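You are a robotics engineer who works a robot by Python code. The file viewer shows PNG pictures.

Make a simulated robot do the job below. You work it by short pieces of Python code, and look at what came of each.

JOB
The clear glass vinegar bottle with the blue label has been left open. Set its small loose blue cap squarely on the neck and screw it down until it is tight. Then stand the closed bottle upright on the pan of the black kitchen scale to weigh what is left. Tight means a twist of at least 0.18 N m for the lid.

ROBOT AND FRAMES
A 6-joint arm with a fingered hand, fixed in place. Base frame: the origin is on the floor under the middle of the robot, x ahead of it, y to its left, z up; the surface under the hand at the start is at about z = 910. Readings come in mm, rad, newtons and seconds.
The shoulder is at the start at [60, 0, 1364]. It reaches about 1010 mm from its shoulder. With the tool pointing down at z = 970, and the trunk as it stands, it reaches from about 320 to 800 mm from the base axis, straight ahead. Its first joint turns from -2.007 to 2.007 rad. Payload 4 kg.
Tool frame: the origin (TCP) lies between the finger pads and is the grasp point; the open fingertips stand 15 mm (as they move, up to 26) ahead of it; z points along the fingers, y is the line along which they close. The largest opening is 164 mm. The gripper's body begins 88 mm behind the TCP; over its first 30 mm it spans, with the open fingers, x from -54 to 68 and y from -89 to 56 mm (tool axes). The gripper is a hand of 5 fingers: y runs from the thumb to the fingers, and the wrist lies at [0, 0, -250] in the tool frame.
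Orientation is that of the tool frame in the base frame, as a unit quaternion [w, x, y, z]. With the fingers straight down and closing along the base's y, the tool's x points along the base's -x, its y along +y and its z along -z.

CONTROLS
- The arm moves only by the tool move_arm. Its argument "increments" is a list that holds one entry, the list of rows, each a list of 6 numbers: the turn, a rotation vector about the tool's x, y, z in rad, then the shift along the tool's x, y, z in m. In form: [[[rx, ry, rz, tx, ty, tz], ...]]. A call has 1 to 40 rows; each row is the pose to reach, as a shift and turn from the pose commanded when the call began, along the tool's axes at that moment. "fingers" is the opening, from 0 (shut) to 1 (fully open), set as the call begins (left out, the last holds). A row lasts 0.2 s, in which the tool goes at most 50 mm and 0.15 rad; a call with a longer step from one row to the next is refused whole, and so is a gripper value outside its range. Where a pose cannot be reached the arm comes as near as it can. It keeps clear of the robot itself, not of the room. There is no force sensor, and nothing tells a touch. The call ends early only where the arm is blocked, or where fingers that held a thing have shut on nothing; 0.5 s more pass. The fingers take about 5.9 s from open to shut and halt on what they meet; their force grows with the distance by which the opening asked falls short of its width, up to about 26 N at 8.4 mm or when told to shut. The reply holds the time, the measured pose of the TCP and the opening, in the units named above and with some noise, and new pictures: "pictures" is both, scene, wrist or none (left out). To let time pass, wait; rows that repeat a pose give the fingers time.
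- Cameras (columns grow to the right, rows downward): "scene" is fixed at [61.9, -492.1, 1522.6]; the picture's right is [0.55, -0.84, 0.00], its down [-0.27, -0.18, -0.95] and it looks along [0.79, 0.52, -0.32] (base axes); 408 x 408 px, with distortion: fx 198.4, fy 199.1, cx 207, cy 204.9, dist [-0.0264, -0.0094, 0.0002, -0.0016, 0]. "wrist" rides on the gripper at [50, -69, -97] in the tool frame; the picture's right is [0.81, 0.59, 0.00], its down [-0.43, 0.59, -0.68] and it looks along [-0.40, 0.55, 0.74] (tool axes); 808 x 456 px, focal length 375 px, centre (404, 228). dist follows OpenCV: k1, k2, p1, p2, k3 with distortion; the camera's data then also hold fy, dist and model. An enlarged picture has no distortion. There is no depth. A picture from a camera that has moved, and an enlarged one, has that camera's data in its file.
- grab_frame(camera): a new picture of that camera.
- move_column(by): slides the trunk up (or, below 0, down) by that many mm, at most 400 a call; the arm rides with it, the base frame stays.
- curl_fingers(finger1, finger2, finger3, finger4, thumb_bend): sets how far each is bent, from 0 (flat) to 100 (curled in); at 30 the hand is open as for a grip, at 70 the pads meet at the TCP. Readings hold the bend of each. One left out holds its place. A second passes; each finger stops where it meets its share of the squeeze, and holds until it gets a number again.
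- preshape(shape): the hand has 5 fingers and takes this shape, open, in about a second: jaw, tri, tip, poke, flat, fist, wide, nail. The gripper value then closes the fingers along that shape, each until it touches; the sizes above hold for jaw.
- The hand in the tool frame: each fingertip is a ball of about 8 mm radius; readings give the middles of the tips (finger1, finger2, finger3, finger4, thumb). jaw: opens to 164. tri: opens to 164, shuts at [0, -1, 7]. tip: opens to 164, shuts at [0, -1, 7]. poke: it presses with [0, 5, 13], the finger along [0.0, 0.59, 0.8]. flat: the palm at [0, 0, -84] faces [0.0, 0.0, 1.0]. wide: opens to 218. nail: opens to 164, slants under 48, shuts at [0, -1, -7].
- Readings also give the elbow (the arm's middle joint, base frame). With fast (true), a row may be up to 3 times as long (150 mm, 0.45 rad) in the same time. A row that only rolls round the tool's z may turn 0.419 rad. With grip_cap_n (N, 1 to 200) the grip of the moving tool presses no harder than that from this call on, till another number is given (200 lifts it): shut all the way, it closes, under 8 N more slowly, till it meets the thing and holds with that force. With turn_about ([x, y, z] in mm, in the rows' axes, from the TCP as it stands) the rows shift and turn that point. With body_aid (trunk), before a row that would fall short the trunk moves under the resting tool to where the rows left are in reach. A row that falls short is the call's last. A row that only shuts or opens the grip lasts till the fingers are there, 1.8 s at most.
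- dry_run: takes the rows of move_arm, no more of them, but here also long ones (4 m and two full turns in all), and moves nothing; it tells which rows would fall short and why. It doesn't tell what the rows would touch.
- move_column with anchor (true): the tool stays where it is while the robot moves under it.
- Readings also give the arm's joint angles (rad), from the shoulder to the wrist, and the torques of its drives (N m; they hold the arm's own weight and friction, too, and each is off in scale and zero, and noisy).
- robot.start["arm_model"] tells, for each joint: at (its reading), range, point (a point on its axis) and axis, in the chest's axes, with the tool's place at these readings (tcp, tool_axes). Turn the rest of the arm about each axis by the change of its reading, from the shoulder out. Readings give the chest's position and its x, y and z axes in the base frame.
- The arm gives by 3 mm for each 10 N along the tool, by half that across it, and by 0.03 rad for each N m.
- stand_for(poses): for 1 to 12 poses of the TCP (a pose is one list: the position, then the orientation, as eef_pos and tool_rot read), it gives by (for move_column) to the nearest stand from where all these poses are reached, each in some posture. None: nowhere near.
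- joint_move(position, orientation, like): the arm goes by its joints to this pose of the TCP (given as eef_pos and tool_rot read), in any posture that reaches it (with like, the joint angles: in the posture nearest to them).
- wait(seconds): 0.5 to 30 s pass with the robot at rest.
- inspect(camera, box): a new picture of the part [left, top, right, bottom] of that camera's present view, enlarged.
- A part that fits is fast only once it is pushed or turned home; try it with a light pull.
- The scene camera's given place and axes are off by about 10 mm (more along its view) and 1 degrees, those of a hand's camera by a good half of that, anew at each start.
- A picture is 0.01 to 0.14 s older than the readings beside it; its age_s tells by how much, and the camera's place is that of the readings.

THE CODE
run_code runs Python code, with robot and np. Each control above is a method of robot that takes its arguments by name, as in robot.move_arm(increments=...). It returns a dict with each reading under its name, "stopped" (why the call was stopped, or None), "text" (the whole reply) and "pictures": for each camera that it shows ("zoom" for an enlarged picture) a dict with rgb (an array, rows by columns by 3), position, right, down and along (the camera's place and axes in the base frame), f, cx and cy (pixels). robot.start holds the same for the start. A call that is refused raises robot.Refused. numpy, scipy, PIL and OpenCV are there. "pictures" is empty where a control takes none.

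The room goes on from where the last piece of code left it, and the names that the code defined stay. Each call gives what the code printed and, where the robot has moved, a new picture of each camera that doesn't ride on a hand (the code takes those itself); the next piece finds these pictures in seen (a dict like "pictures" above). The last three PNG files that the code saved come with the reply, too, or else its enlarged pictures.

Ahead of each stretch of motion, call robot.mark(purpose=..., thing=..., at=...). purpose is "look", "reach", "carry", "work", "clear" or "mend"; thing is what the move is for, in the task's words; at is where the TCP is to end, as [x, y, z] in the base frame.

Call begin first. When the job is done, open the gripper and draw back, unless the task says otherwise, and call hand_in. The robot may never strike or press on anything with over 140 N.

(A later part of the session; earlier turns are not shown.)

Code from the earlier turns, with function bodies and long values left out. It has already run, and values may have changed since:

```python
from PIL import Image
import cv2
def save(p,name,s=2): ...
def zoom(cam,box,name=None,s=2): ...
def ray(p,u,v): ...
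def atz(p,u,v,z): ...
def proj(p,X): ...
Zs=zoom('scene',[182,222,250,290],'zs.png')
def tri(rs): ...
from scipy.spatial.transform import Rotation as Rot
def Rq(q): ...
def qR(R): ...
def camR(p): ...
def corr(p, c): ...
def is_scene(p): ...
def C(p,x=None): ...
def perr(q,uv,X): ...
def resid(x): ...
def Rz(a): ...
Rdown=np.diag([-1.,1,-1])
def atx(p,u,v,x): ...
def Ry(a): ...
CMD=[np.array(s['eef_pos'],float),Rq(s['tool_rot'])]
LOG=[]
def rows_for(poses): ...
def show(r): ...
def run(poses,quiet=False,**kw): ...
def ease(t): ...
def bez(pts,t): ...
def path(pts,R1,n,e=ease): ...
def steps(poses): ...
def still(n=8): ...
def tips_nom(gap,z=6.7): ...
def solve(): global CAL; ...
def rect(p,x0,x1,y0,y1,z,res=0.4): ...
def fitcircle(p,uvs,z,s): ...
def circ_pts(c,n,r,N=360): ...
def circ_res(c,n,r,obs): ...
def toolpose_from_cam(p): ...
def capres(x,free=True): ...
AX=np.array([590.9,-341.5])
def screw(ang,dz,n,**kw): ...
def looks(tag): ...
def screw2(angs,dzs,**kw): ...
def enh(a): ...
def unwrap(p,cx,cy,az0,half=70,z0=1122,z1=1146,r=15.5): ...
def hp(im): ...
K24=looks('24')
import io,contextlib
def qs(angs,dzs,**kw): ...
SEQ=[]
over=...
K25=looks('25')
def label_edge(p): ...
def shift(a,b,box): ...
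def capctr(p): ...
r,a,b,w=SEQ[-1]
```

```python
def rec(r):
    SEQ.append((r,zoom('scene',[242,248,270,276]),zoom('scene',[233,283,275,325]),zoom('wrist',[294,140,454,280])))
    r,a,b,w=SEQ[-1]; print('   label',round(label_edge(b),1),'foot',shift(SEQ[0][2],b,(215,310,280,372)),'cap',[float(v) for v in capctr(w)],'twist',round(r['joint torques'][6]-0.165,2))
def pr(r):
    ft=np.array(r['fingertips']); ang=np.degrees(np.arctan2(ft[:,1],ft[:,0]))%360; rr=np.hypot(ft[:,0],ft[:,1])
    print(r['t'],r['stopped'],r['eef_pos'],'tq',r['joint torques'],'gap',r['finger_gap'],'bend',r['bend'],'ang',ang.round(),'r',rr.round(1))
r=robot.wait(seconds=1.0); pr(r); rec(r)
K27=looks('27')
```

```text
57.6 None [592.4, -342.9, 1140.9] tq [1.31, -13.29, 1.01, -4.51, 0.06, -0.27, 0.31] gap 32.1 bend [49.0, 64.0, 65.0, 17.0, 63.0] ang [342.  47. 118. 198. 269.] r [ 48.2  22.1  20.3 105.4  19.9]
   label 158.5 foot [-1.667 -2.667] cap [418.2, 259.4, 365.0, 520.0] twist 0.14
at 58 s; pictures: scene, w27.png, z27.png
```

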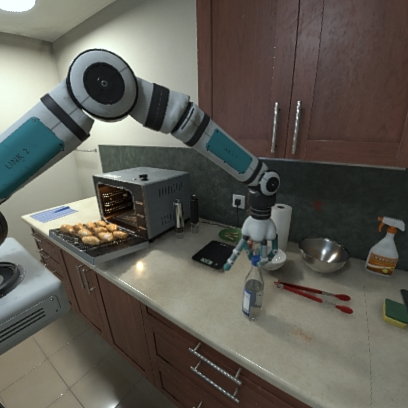

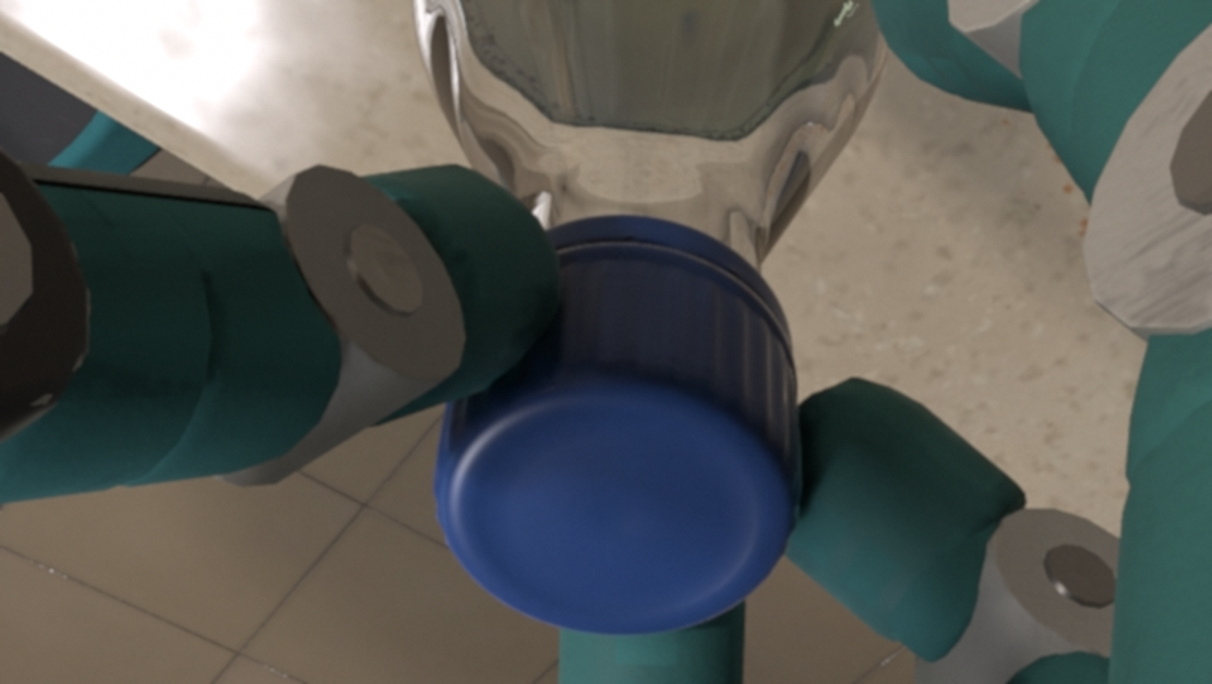

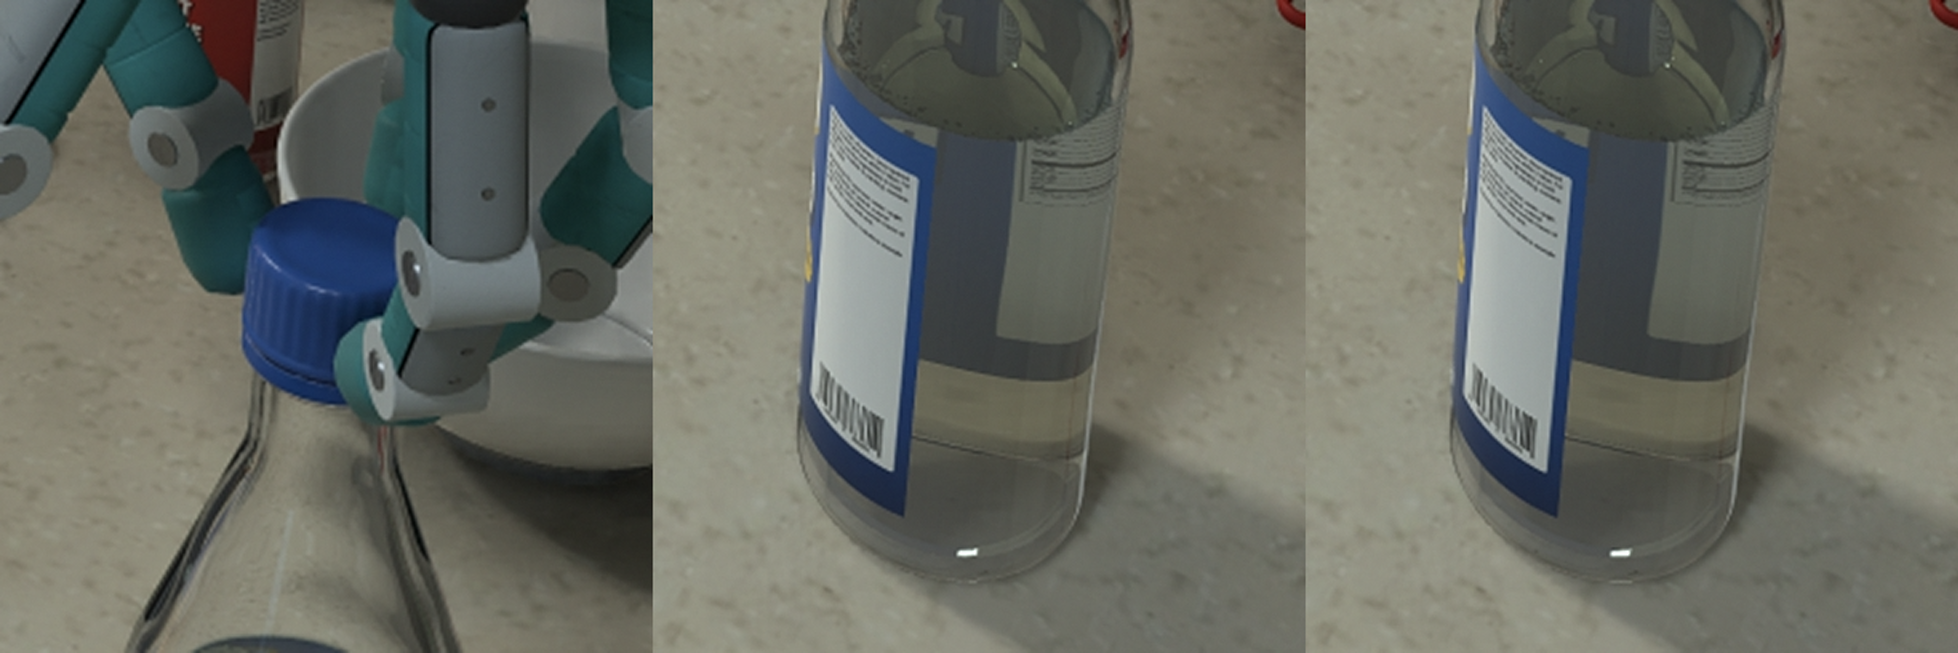

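```python
RAD=np.array([np.cos(0.574),-np.sin(0.574)]); TAN=np.array([np.sin(0.574),np.cos(0.574)]) # TAN = to the left
AX=AX-0.5*RAD
r=qs([0,0,0,0,0],[0]*5); pr(r); rec(r)
```

```text
58.7 None z 1140.9 1130.3 tq [1.2, -12.89, 1.05, -4.15, 0.11, -0.09, 0.28] gap 32.1 ang [342.  47. 118. 198. 269.] r [ 48.2  22.1  20.3 105.4  19.9] err -0.007
58.7 None [592.2, -342.6, 1140.9] tq [1.2, -12.89, 1.05, -4.15, 0.11, -0.09, 0.28] gap 32.1 bend [49.0, 64.0, 65.0, 17.0, 63.0] ang [342.  47. 118. 198. 269.] r [ 48.2  22.1  20.3 105.4  19.9]
   label 158.2 foot [-1.833 -2.667] cap [418.7, 259.6, 365.0, 520.0] twist 0.12
at 59 s; pictures: scene, 220_zoom.png, 221_zoom.png, 222_zoom.png
```

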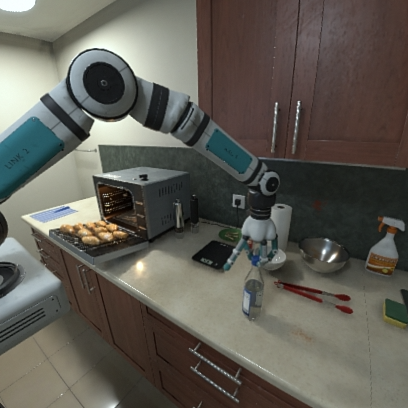

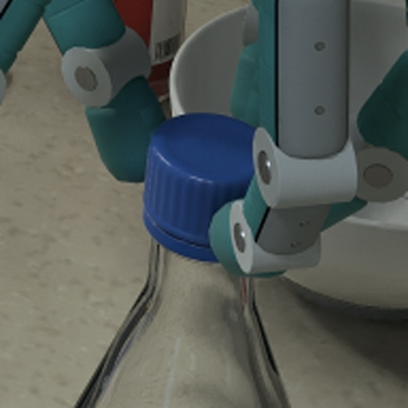

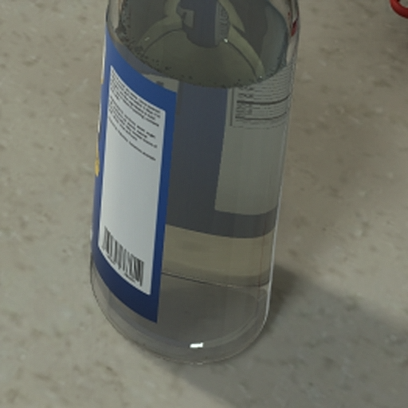

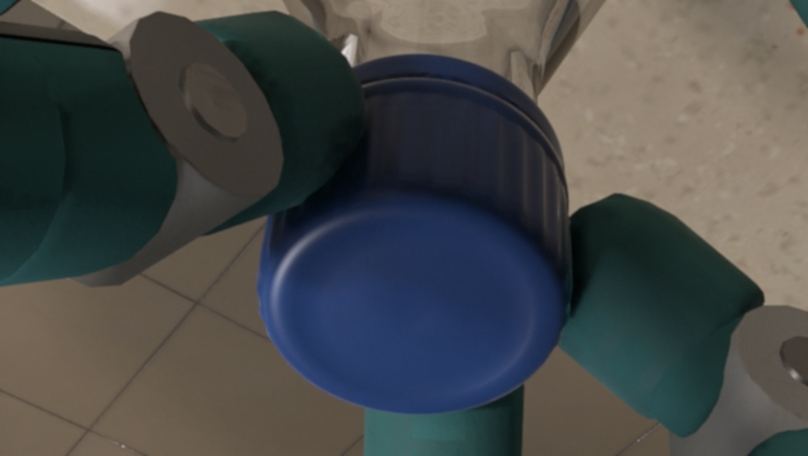

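```python
r=robot.curl_fingers(finger1=65); LOG.append(r); print(r['text']); pr(r); rec(r)
K28=looks('28')
```

```text
t: 60.0
eef_pos: [592.4, -342.6, 1140.9]
tool_rot: [0.001, 0.99, -0.139, 0.006]
finger_gap: 10.3
shape: fingers
bend: [62.0, 64.0, 65.0, 17.0, 63.0]
fingertips: [[21.9, -6.6, 8.2], [13.7, 16.0, 6.4], [-9.4, 18.0, 5.1], [-100.1, -32.9, -0.2], [-0.2, -19.9, 5.2]]
joint angles: [0.574, 0.773, 0.0, 1.401, 0.005, 0.955, 1.274]
joint torques: [1.23, -12.57, 1.11, -3.95, 0.06, 0.03, 0.27]
elbow: [290.1, -149.1, 1588.6]
trunk travel left (down, up): [-892.0, 98.0]
chest position: [-0.3, -0.4, 1364.1]
chest axes: [[1.0, 0.0, -0.0002], [0.0, 1.0, -0.0004], [0.0002, 0.0004, 1.0]]
60.0 None [592.4, -342.6, 1140.9] tq [1.23, -12.57, 1.11, -3.95, 0.06, 0.03, 0.27] gap 10.3 bend [62.0, 64.0, 65.0, 17.0, 63.0] ang [343.  49. 118. 198. 269.] r [ 22.9  21.1  20.3 105.4  19.9]
   label 158.1 foot [-1.833 -2.667] cap [413.6, 273.7, 365.0, 520.0] twist 0.11
at 60 s; pictures: scene, w28.png, z28.png
```

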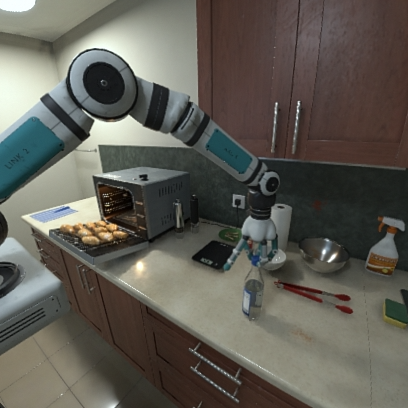

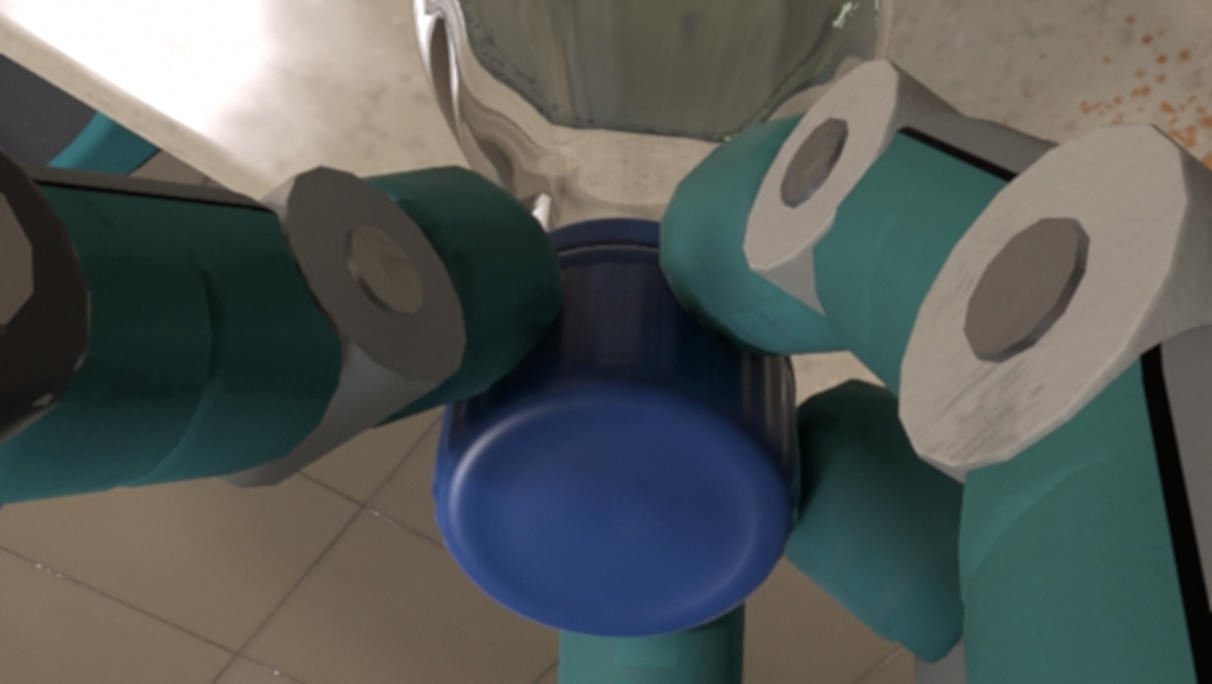

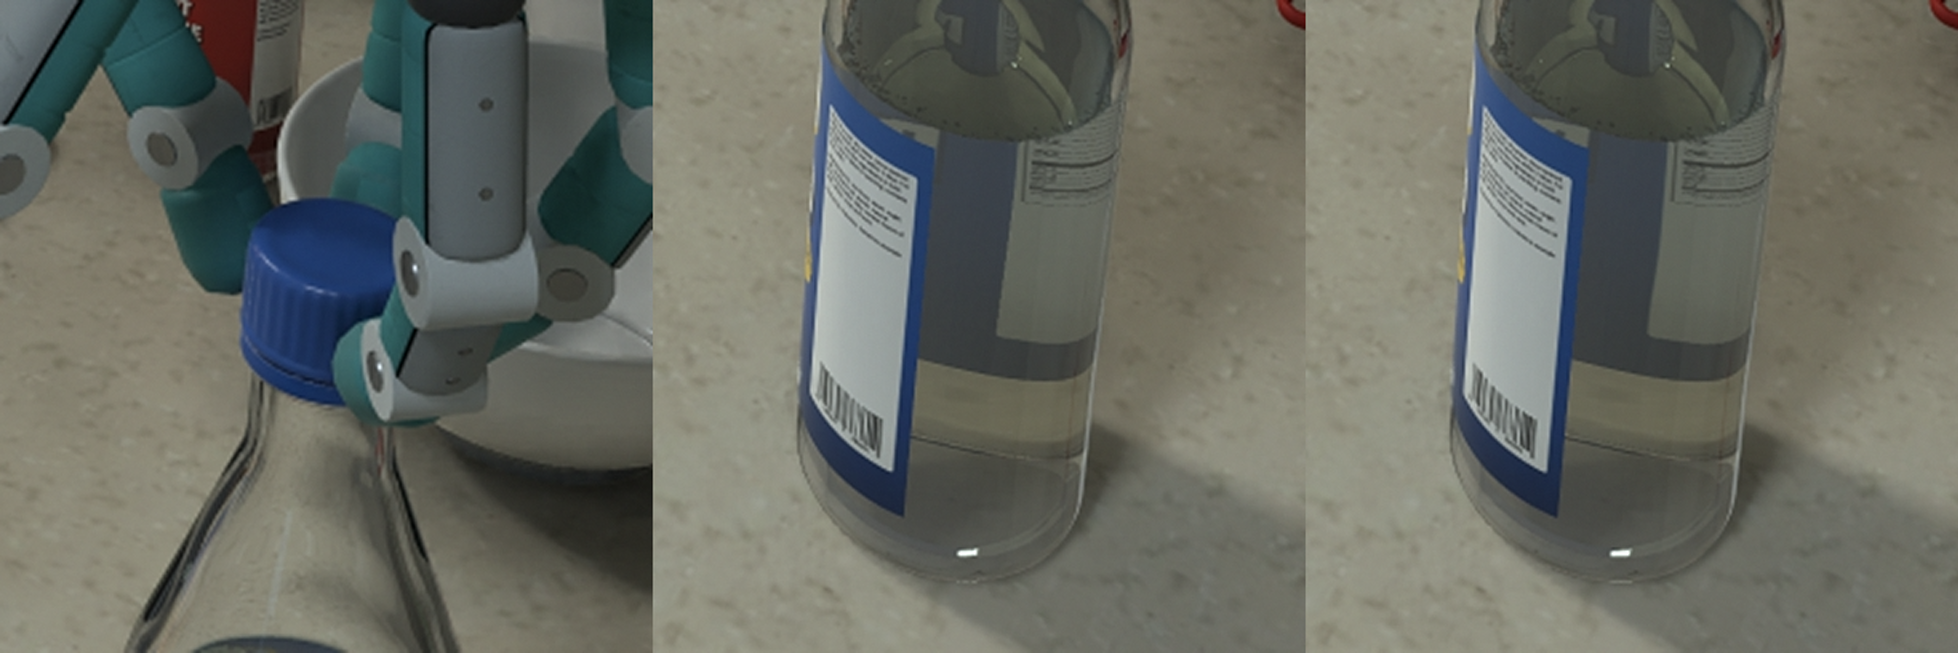

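```python
robot.mark(purpose='work',thing='small loose blue cap',at=[591,-341.5,1141])
def balance(r,g=0.6):
    global AX
    tq=r['joint torques']; T7=tq[6]-0.165; T5=tq[4]-0.02-0.566*T7; T6=tq[5]-0.17
    AX=AX+np.clip(g*2.0*T6,-.5,.5)*RAD-np.clip(g*2.4*T5,-.5,.5)*TAN
over=0
for i in range(6):
    balance(r)
    r=qs([1.5],[0]); rec(r)
    over+= r['joint torques'][6]-0.165>0.235
    if over>=2 or r['eef_pos'][2]<1138.5 or r['stopped']: break
K29=looks('29'); print(AX)
```

```text
60.5 None z 1140.8 1130.3 tq [2.24, -12.78, 1.08, -3.29, -0.09, 0.22, 0.36] gap 9.6 ang [343.  49. 118. 198. 269.] r [ 22.9  21.1  20.3 105.4  19.9] err -0.007
   label 157.6 foot [-1.5   -2.333] cap [412.2, 279.1, 365.0, 520.0] twist 0.19
61.0 None z 1140.8 1130.3 tq [1.52, -12.31, 1.15, -3.97, 0.16, 0.14, 0.34] gap 9.5 ang [343.  49. 118. 198. 269.] r [ 22.9  21.1  20.3 105.4  19.9] err -0.009
   label 157.0 foot [-1.5   -2.167] cap [412.9, 278.8, 368.0, 523.0] twist 0.18
61.5 None z 1140.8 1130.3 tq [2.2, -12.94, 1.1, -3.38, 0.06, 0.15, 0.38] gap 9.4 ang [343.  46. 113. 198. 269.] r [ 22.9  22.   20.1 105.4  19.9] err -0.01
   label 156.2 foot [-1.333 -2.5  ] cap [414.0, 280.5, 371.0, 526.0] twist 0.21
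62.0 None z 1140.7 1130.3 tq [1.12, -12.25, 1.09, -4.08, 0.06, 0.26, 0.35] gap 9.4 ang [343.  46. 113. 198. 269.] r [ 22.9  22.   20.1 105.4  19.9] err -0.008
   label 155.0 foot [-1.333 -2.667] cap [414.5, 281.1, 373.0, 528.0] twist 0.18
62.4 None z 1140.8 1130.3 tq [1.72, -12.64, 1.15, -3.42, -0.06, 0.39, 0.37] gap 9.4 ang [343.  46. 113. 198. 269.] r [ 22.9  22.   20.1 105.4  19.9] err -0.008
   label 153.6 foot [-0.333 -3.   ] cap [415.2, 281.0, 374.0, 528.0] twist 0.2
62.8 None z 1140.7 1130.3 tq [1.58, -12.72, 1.08, -3.39, 0.07, 0.14, 0.4] gap 9.4 ang [343.  46. 113. 198. 269.] r [ 22.9  22.   20.1 105.4  19.9] err -0.01
   label 152.3 foot [-0.333 -3.5  ] cap [415.3, 282.2, 375.0, 529.0] twist 0.24
[ 591.075 -340.685]
at 63 s; pictures: scene, w29.png, z29.png
```

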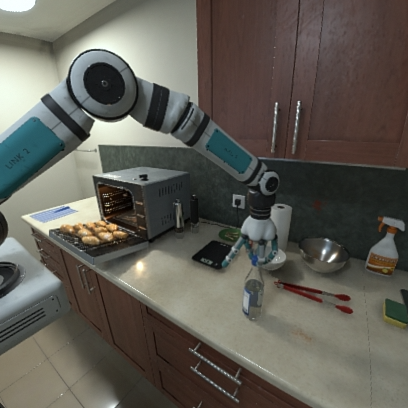

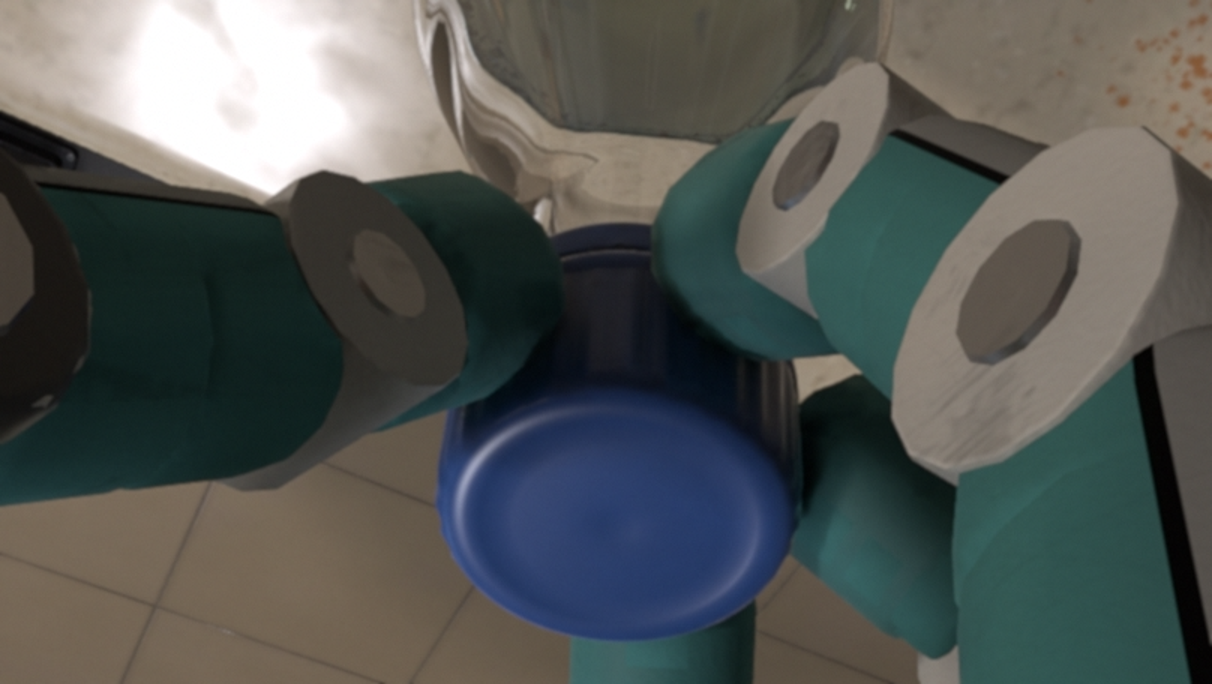

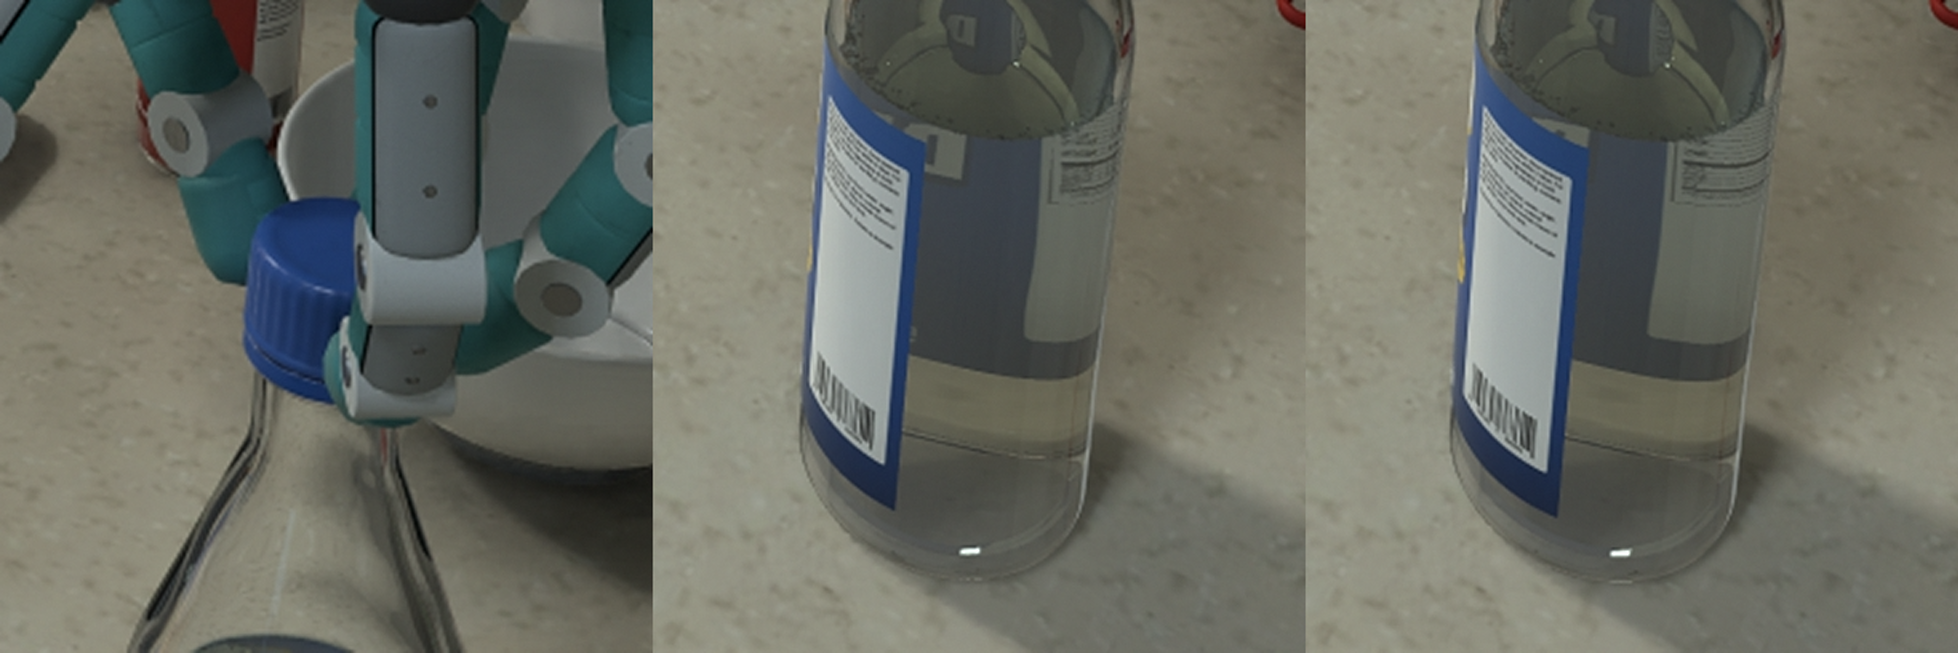

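```python
L0=K29[1]
robot.mark(purpose='work',thing='small loose blue cap',at=[591,-341,1140])
balance(r)
r=qs([0.3,0.8,1.5],[-2,-4,-6]); rec(r)
over=0
for i in range(6):
    balance(r)
    r=qs([1.5],[0]); rec(r)
    over+= r['joint torques'][6]-0.165>0.24
    if over>=3 or r['eef_pos'][2]<1138 or r['stopped']: break
K30=looks('30'); print(AX)
```

```text
63.5 None z 1138.4 1124.3 tq [2.32, -6.64, 1.02, -0.12, 0.1, 0.03, 0.45] gap 9.4 ang [343.  44. 113. 198. 269.] r [ 22.9  20.7  20.1 105.4  19.9] err -0.011
   label 151.2 foot [-0.333 -3.833] cap [415.6, 285.5, 377.0, 532.0] twist 0.29
64.0 None z 1138.3 1124.3 tq [1.72, -7.08, 1.14, -0.14, 0.05, -0.01, 0.41] gap 9.3 ang [343.  44. 113. 198. 272.] r [ 22.9  20.7  20.1 105.4  18.8] err -0.011
   label 150.5 foot [-0.333 -4.333] cap [417.0, 286.9, 378.0, 533.0] twist 0.24
64.4 None z 1138.3 1124.3 tq [1.47, -6.81, 1.12, 0.48, 0.04, 0.4, 0.41] gap 9.3 ang [343.  41. 112. 198. 272.] r [ 22.9  22.2  20.8 105.4  18.8] err -0.01
   label 150.1 foot [-0.167 -4.333] cap [419.2, 287.4, 381.0, 536.0] twist 0.24
64.8 None z 1138.3 1124.3 tq [1.54, -6.72, 1.15, -0.2, 0.1, 0.13, 0.44] gap 8.9 ang [343.  41. 112. 198. 272.] r [ 22.9  22.2  20.8 105.4  18.8] err -0.013
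   label 149.5 foot [-0.167 -4.667] cap [419.0, 288.5, 382.0, 537.0] twist 0.28
[ 591.26  -340.133]
at 65 s; pictures: scene, w30.png, z30.png
```

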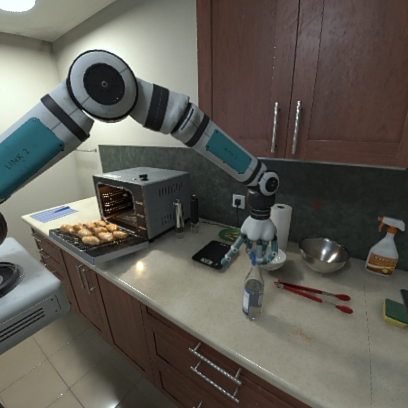

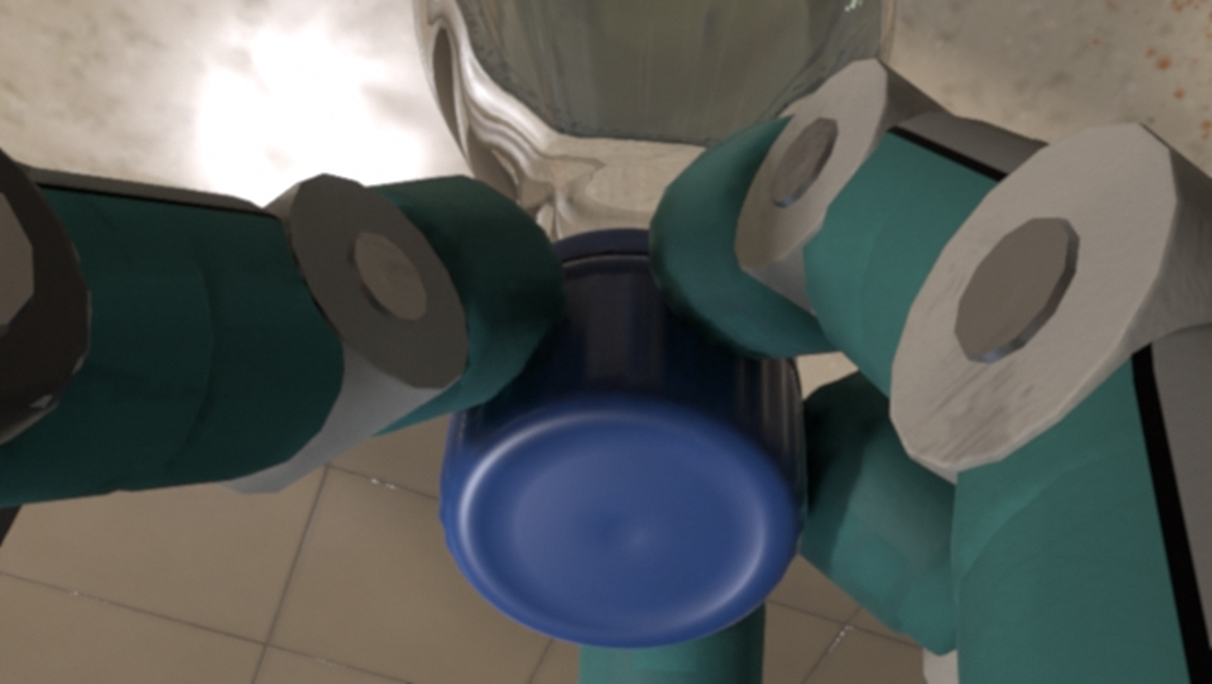

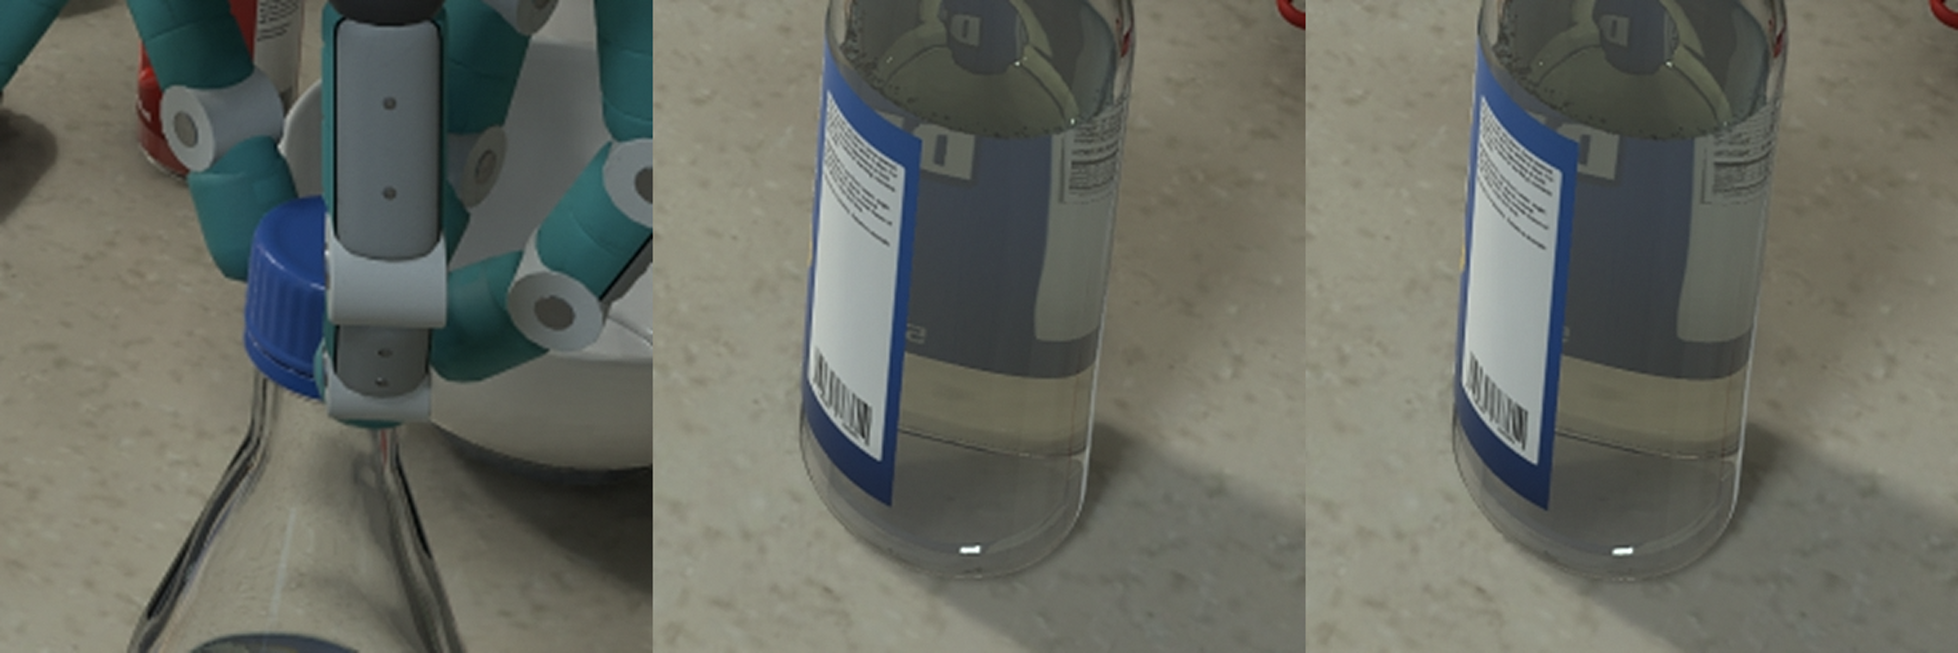

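```python
L0=K30[1]
robot.mark(purpose='clear',thing='small loose blue cap',at=[591,-340,1140])
r=qs([-0.5,-1,-1.5,-2],[4.5,9.5,13.5,15.5]); pr(r)
r31=screw2([0],[0],fingers=0.31); print(r31['text'])
K31=looks('31')
```

```text
65.8 None z 1142.5 1139.8 tq [1.02, -23.08, 1.08, -9.82, 0.36, 0.33, 0.2] gap 10.2 ang [343.  50. 119. 198. 271.] r [ 21.6  22.3  20.6 105.4  19.9] err -0.001
65.8 None [591.7, -341.5, 1142.5] tq [1.02, -23.08, 1.08, -9.82, 0.36, 0.33, 0.2] gap 10.2 bend [63.0, 64.0, 64.0, 17.0, 63.0] ang [343.  50. 119. 198. 271.] r [ 21.6  22.3  20.6 105.4  19.9]
stopped None
t 67.3
eef_pos [591.1, -340.2, 1140.6]
tool_rot [-0.001, 0.967, -0.254, 0.0]
finger_gap 51.2
bend [12.0, 57.0, 57.0, 0.0, 57.0]
fingertips [[104.6, -34.3, -3.8], [20.0, 27.3, 6.8], [-18.6, 26.4, 6.8], [-112.2, -36.7, -9.6], [0.4, -33.2, 6.2]]
joint angles [0.572, 0.771, 0.0, 1.403, 0.003, 0.965, 1.51]
joint torques [1.1, -24.87, 1.05, -10.93, 0.03, 0.17, 0.16]
chest position [1.9, -0.9, 1363.6]
tool z [ 0.001  0.002 -1.   ]
cmd [ 591.26  -340.133 1139.8  ] rot err [ 0.002 -0.001  0.001]
t: 67.3
eef_pos: [591.1, -340.2, 1140.6]
tool_rot: [-0.001, 0.967, -0.254, 0.0]
finger_gap: 51.2
shape: tri
bend: [12.0, 57.0, 57.0, 0.0, 57.0]
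fingertips: [[104.6, -34.3, -3.8], [20.0, 27.3, 6.8], [-18.6, 26.4, 6.8], [-112.2, -36.7, -9.6], [0.4, -33.2, 6.2]]
joint angles: [0.572, 0.771, 0.0, 1.403, 0.003, 0.965, 1.51]
joint torques: [1.1, -24.87, 1.05, -10.93, 0.03, 0.17, 0.16]
elbow: [287.8, -143.3, 1586.7]
joints allow a turn about the tool's z of: [1.396, -4.538]
trunk travel left (down, up): [-892.0, 98.0]
chest position: [1.9, -0.9, 1363.6]
chest axes: [[1.0, 0.0, -0.0017], [0.0, 1.0, 0.0005], [0.0017, -0.0005, 1.0]]
at 67 s; pictures: scene, w31.png, z31.png
```

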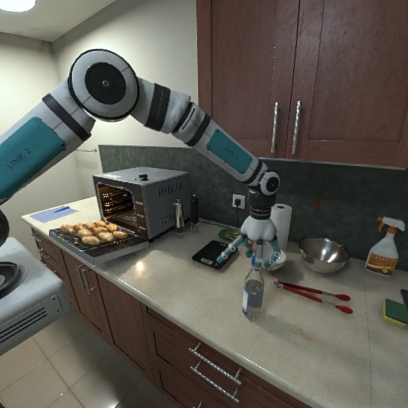

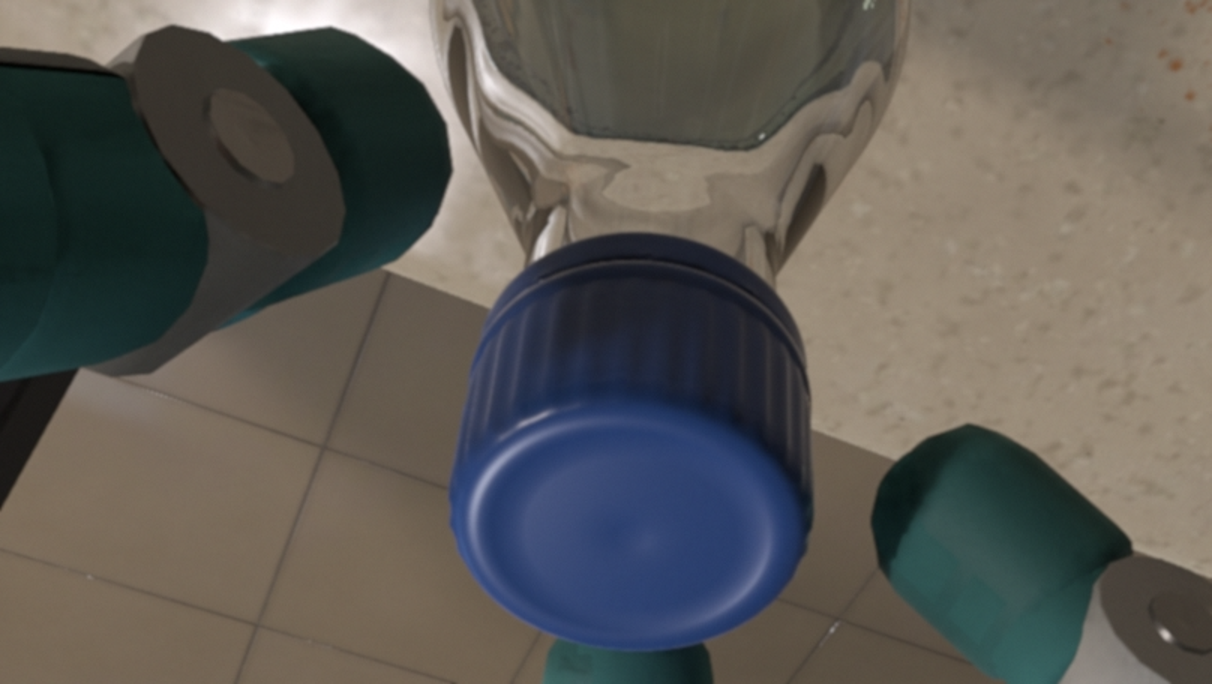

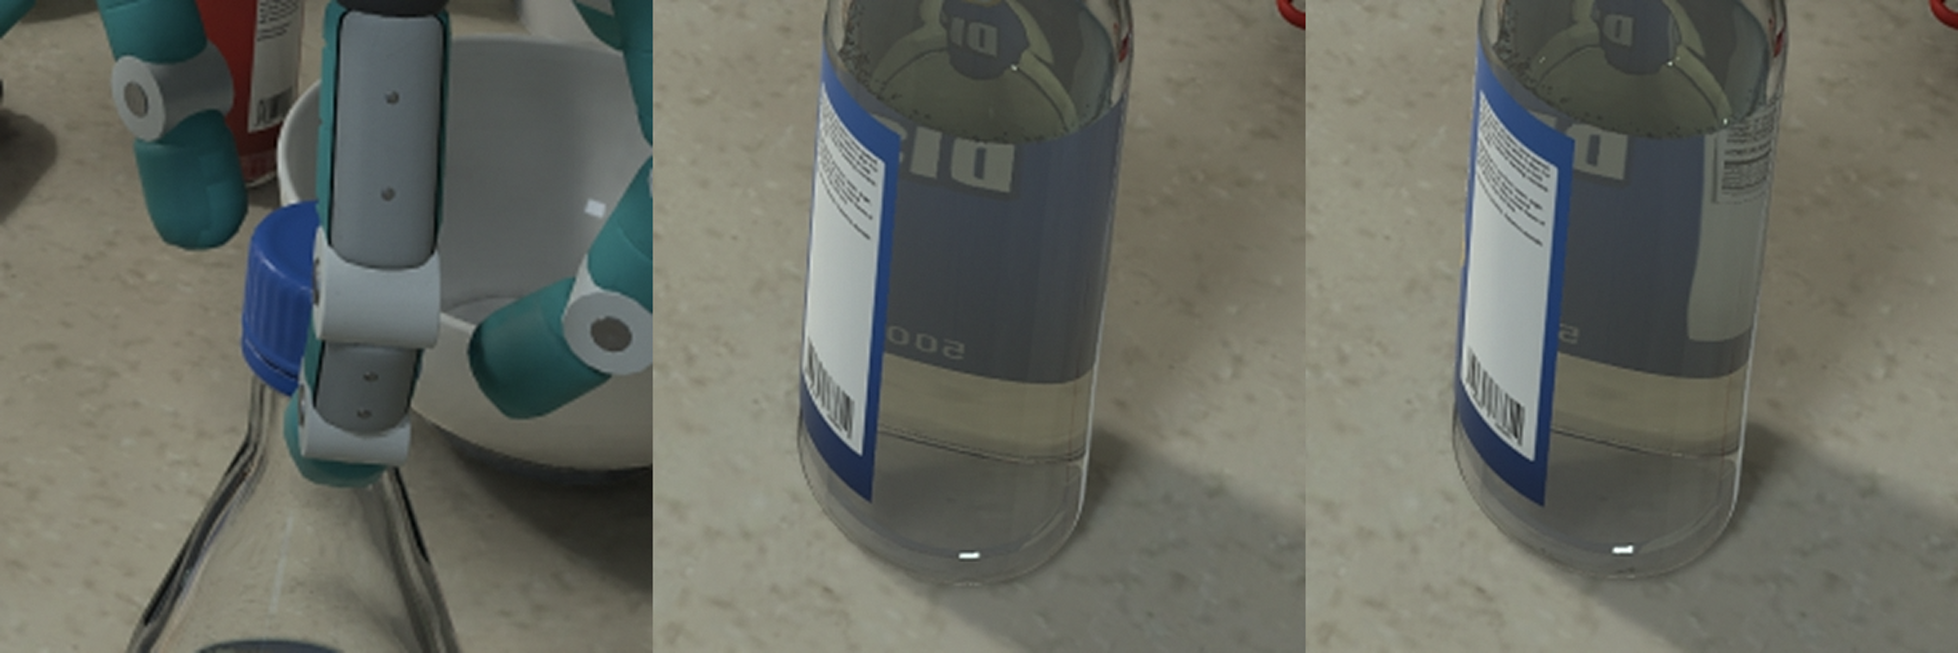

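```python
B=atz(C(K31[2]),632/1.5,535/1.5,1145.3); print(B, toolpose_from_cam(K31[2])[0])
def Rt(az,tilt): return Rz(np.radians(az))@Ry(-np.radians(tilt))@Rz(np.pi)@Rdown
Rg=Rt(-31,21); Rs=Rt(-4,21)
Bxy=np.array([592.3,-341.2])
Pg=np.array([Bxy[0],Bxy[1],1113.5])-6*Rg[:,2]-[0,0,0.7]
Ps=np.array([842,-52,1113.5+18])-6*Rs[:,2]
print(Pg,Ps,Rg)
ps=path([Pg],Rg,7); print(steps(ps))
test=ps+[(Pg+[0,0,60],Rg),((Pg+Ps)/2+[-20,10,60],Rt(-17,21)),(Ps+[0,0,35],Rs),(Ps,Rs),(Ps-90*Rs[:,2]+[-20,0,0],Rs)]
print(robot.dry_run(increments=[rows_for(test)])['text'])
for uv in [(103,437),(370,207),(688,308),(445,580),(408,506),(295,468)]: print(atz(C(Zs),uv[0]/2,uv[1]/2,928))
```

```text
[ 590.321 -343.595 1145.3  ] [ 592.747 -340.509 1142.325]
[ 590.457 -340.093 1118.401] [ 839.855  -51.85  1137.101] [[ 0.8   -0.515  0.307]
 [-0.481 -0.857 -0.185]
 [ 0.358 -0.    -0.934]]
(np.float64(4.557417665873757), 0.07823637248206157)
every row is in reach
fingertips at the last pose, as now bent (base frame): [[886.0, -23.0, 1264.0], [807.0, -79.0, 1223.0], [770.0, -76.0, 1209.0], [682.0, -6.0, 1192.0], [792.0, -17.0, 1217.0]]
[718.214  29.467 928.   ]
[939.532  36.312 928.   ]
[ 940.203 -133.199  928.   ]
[ 716.538 -135.944  928.   ]
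[ 747.56  -100.922  928.   ]
[743.895 -49.453 928.   ]
at 67 s; pictures: scene
```

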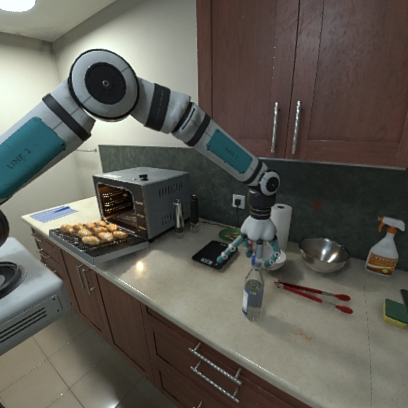

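```python
Bxy=np.array([591.0,-342.2])
Pg=np.array([Bxy[0],Bxy[1],1113.5])-6*Rg[:,2]-[0,0,0.7]
robot.mark(purpose='reach',thing='vinegar bottle',at=[float(v) for v in Pg])
r32=run(path([Pg],Rg,6),fingers=0.28)
W32=zoom('wrist',[244,120,504,340],'w32.png',1.5)
Z32=zoom('scene',[232,240,282,290],'z32.png',2.5)
```

```text
stopped None
t 68.8
eef_pos [588.9, -340.9, 1119.5]
tool_rot [0.048, 0.948, -0.262, 0.175]
finger_gap 45.6
bend [0.0, 59.0, 59.0, 0.0, 59.0]
fingertips [[113.2, -36.5, -11.2], [18.5, 24.5, 5.9], [-18.5, 25.2, 7.8], [-112.4, -37.0, -11.5], [-0.1, -31.1, 6.7]]
joint angles [0.581, 0.625, 0.0, 1.778, 0.044, 0.374, 1.494]
joint torques [0.65, -21.63, 1.04, -9.7, -0.03, -0.33, 0.16]
chest position [1.5, -0.7, 1363.6]
tool z [ 0.307 -0.183 -0.934]
at 69 s; pictures: scene, w32.png, z32.png
```

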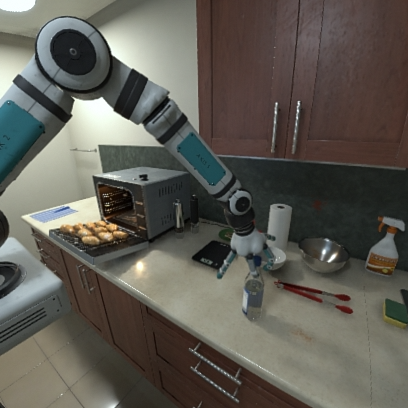

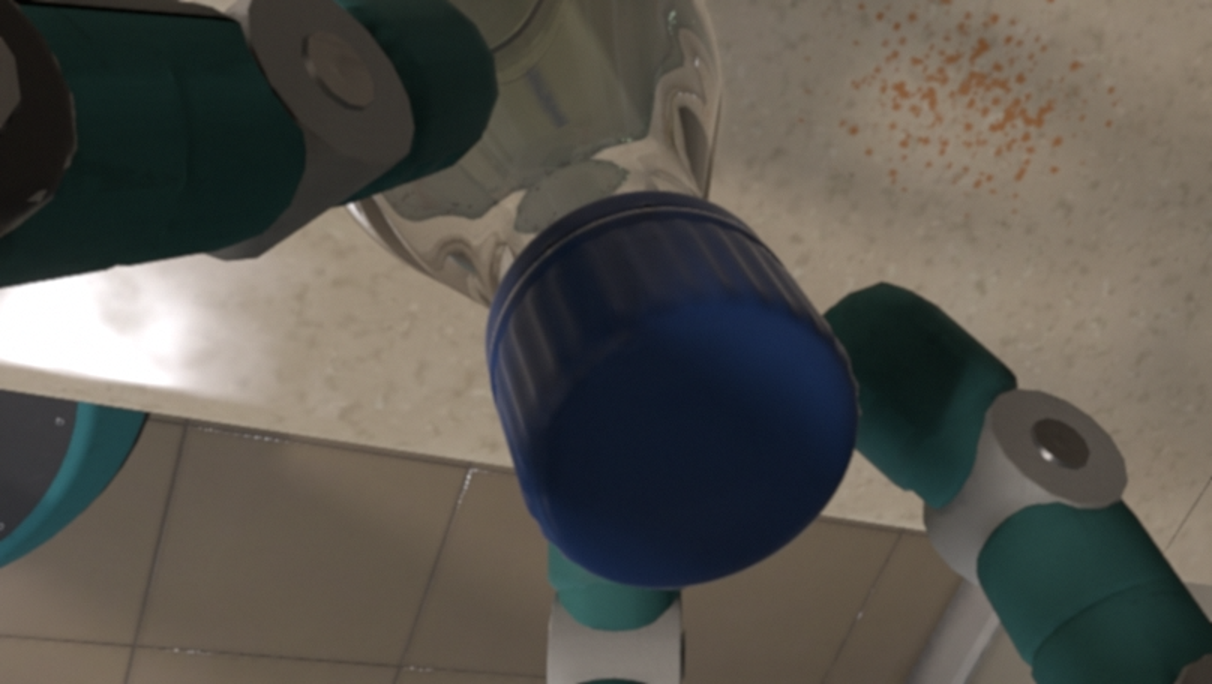

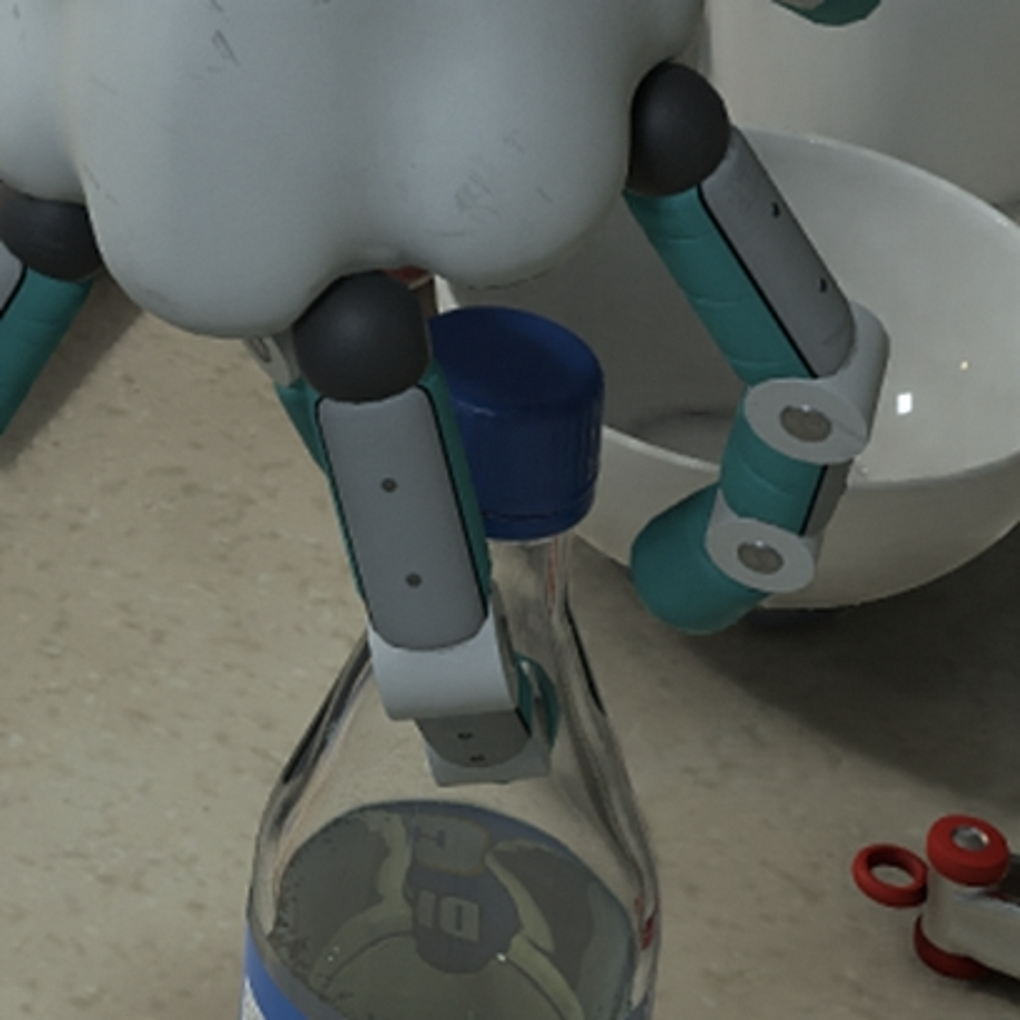

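```python
robot.mark(purpose='reach',thing='vinegar bottle',at=[float(v) for v in Pg])
r33=run([(Pg,Rg)],fingers=0.12)
W33=zoom('wrist',[244,120,504,340],'w33.png',1.5)
Z33=zoom('scene',[210,238,300,328],'z33.png',2.5)
```

```text
stopped None
t 70.3
eef_pos [588.8, -341.4, 1117.8]
tool_rot [0.048, 0.948, -0.262, 0.174]
finger_gap 25.5
bend [15.0, 65.0, 66.0, 14.0, 64.0]
fingertips [[102.2, -33.0, -1.2], [11.7, 16.6, 6.2], [-11.1, 14.5, 5.3], [-103.5, -34.2, -3.4], [-0.3, -18.8, 5.1]]
joint angles [0.579, 0.627, 0.0, 1.778, 0.044, 0.374, 1.494]
joint torques [1.16, -23.1, 1.0, -10.78, 0.01, -0.58, 0.17]
chest position [1.7, -0.8, 1363.6]
tool z [ 0.305 -0.182 -0.935]
at 70 s; pictures: scene, w33.png, z33.png
```

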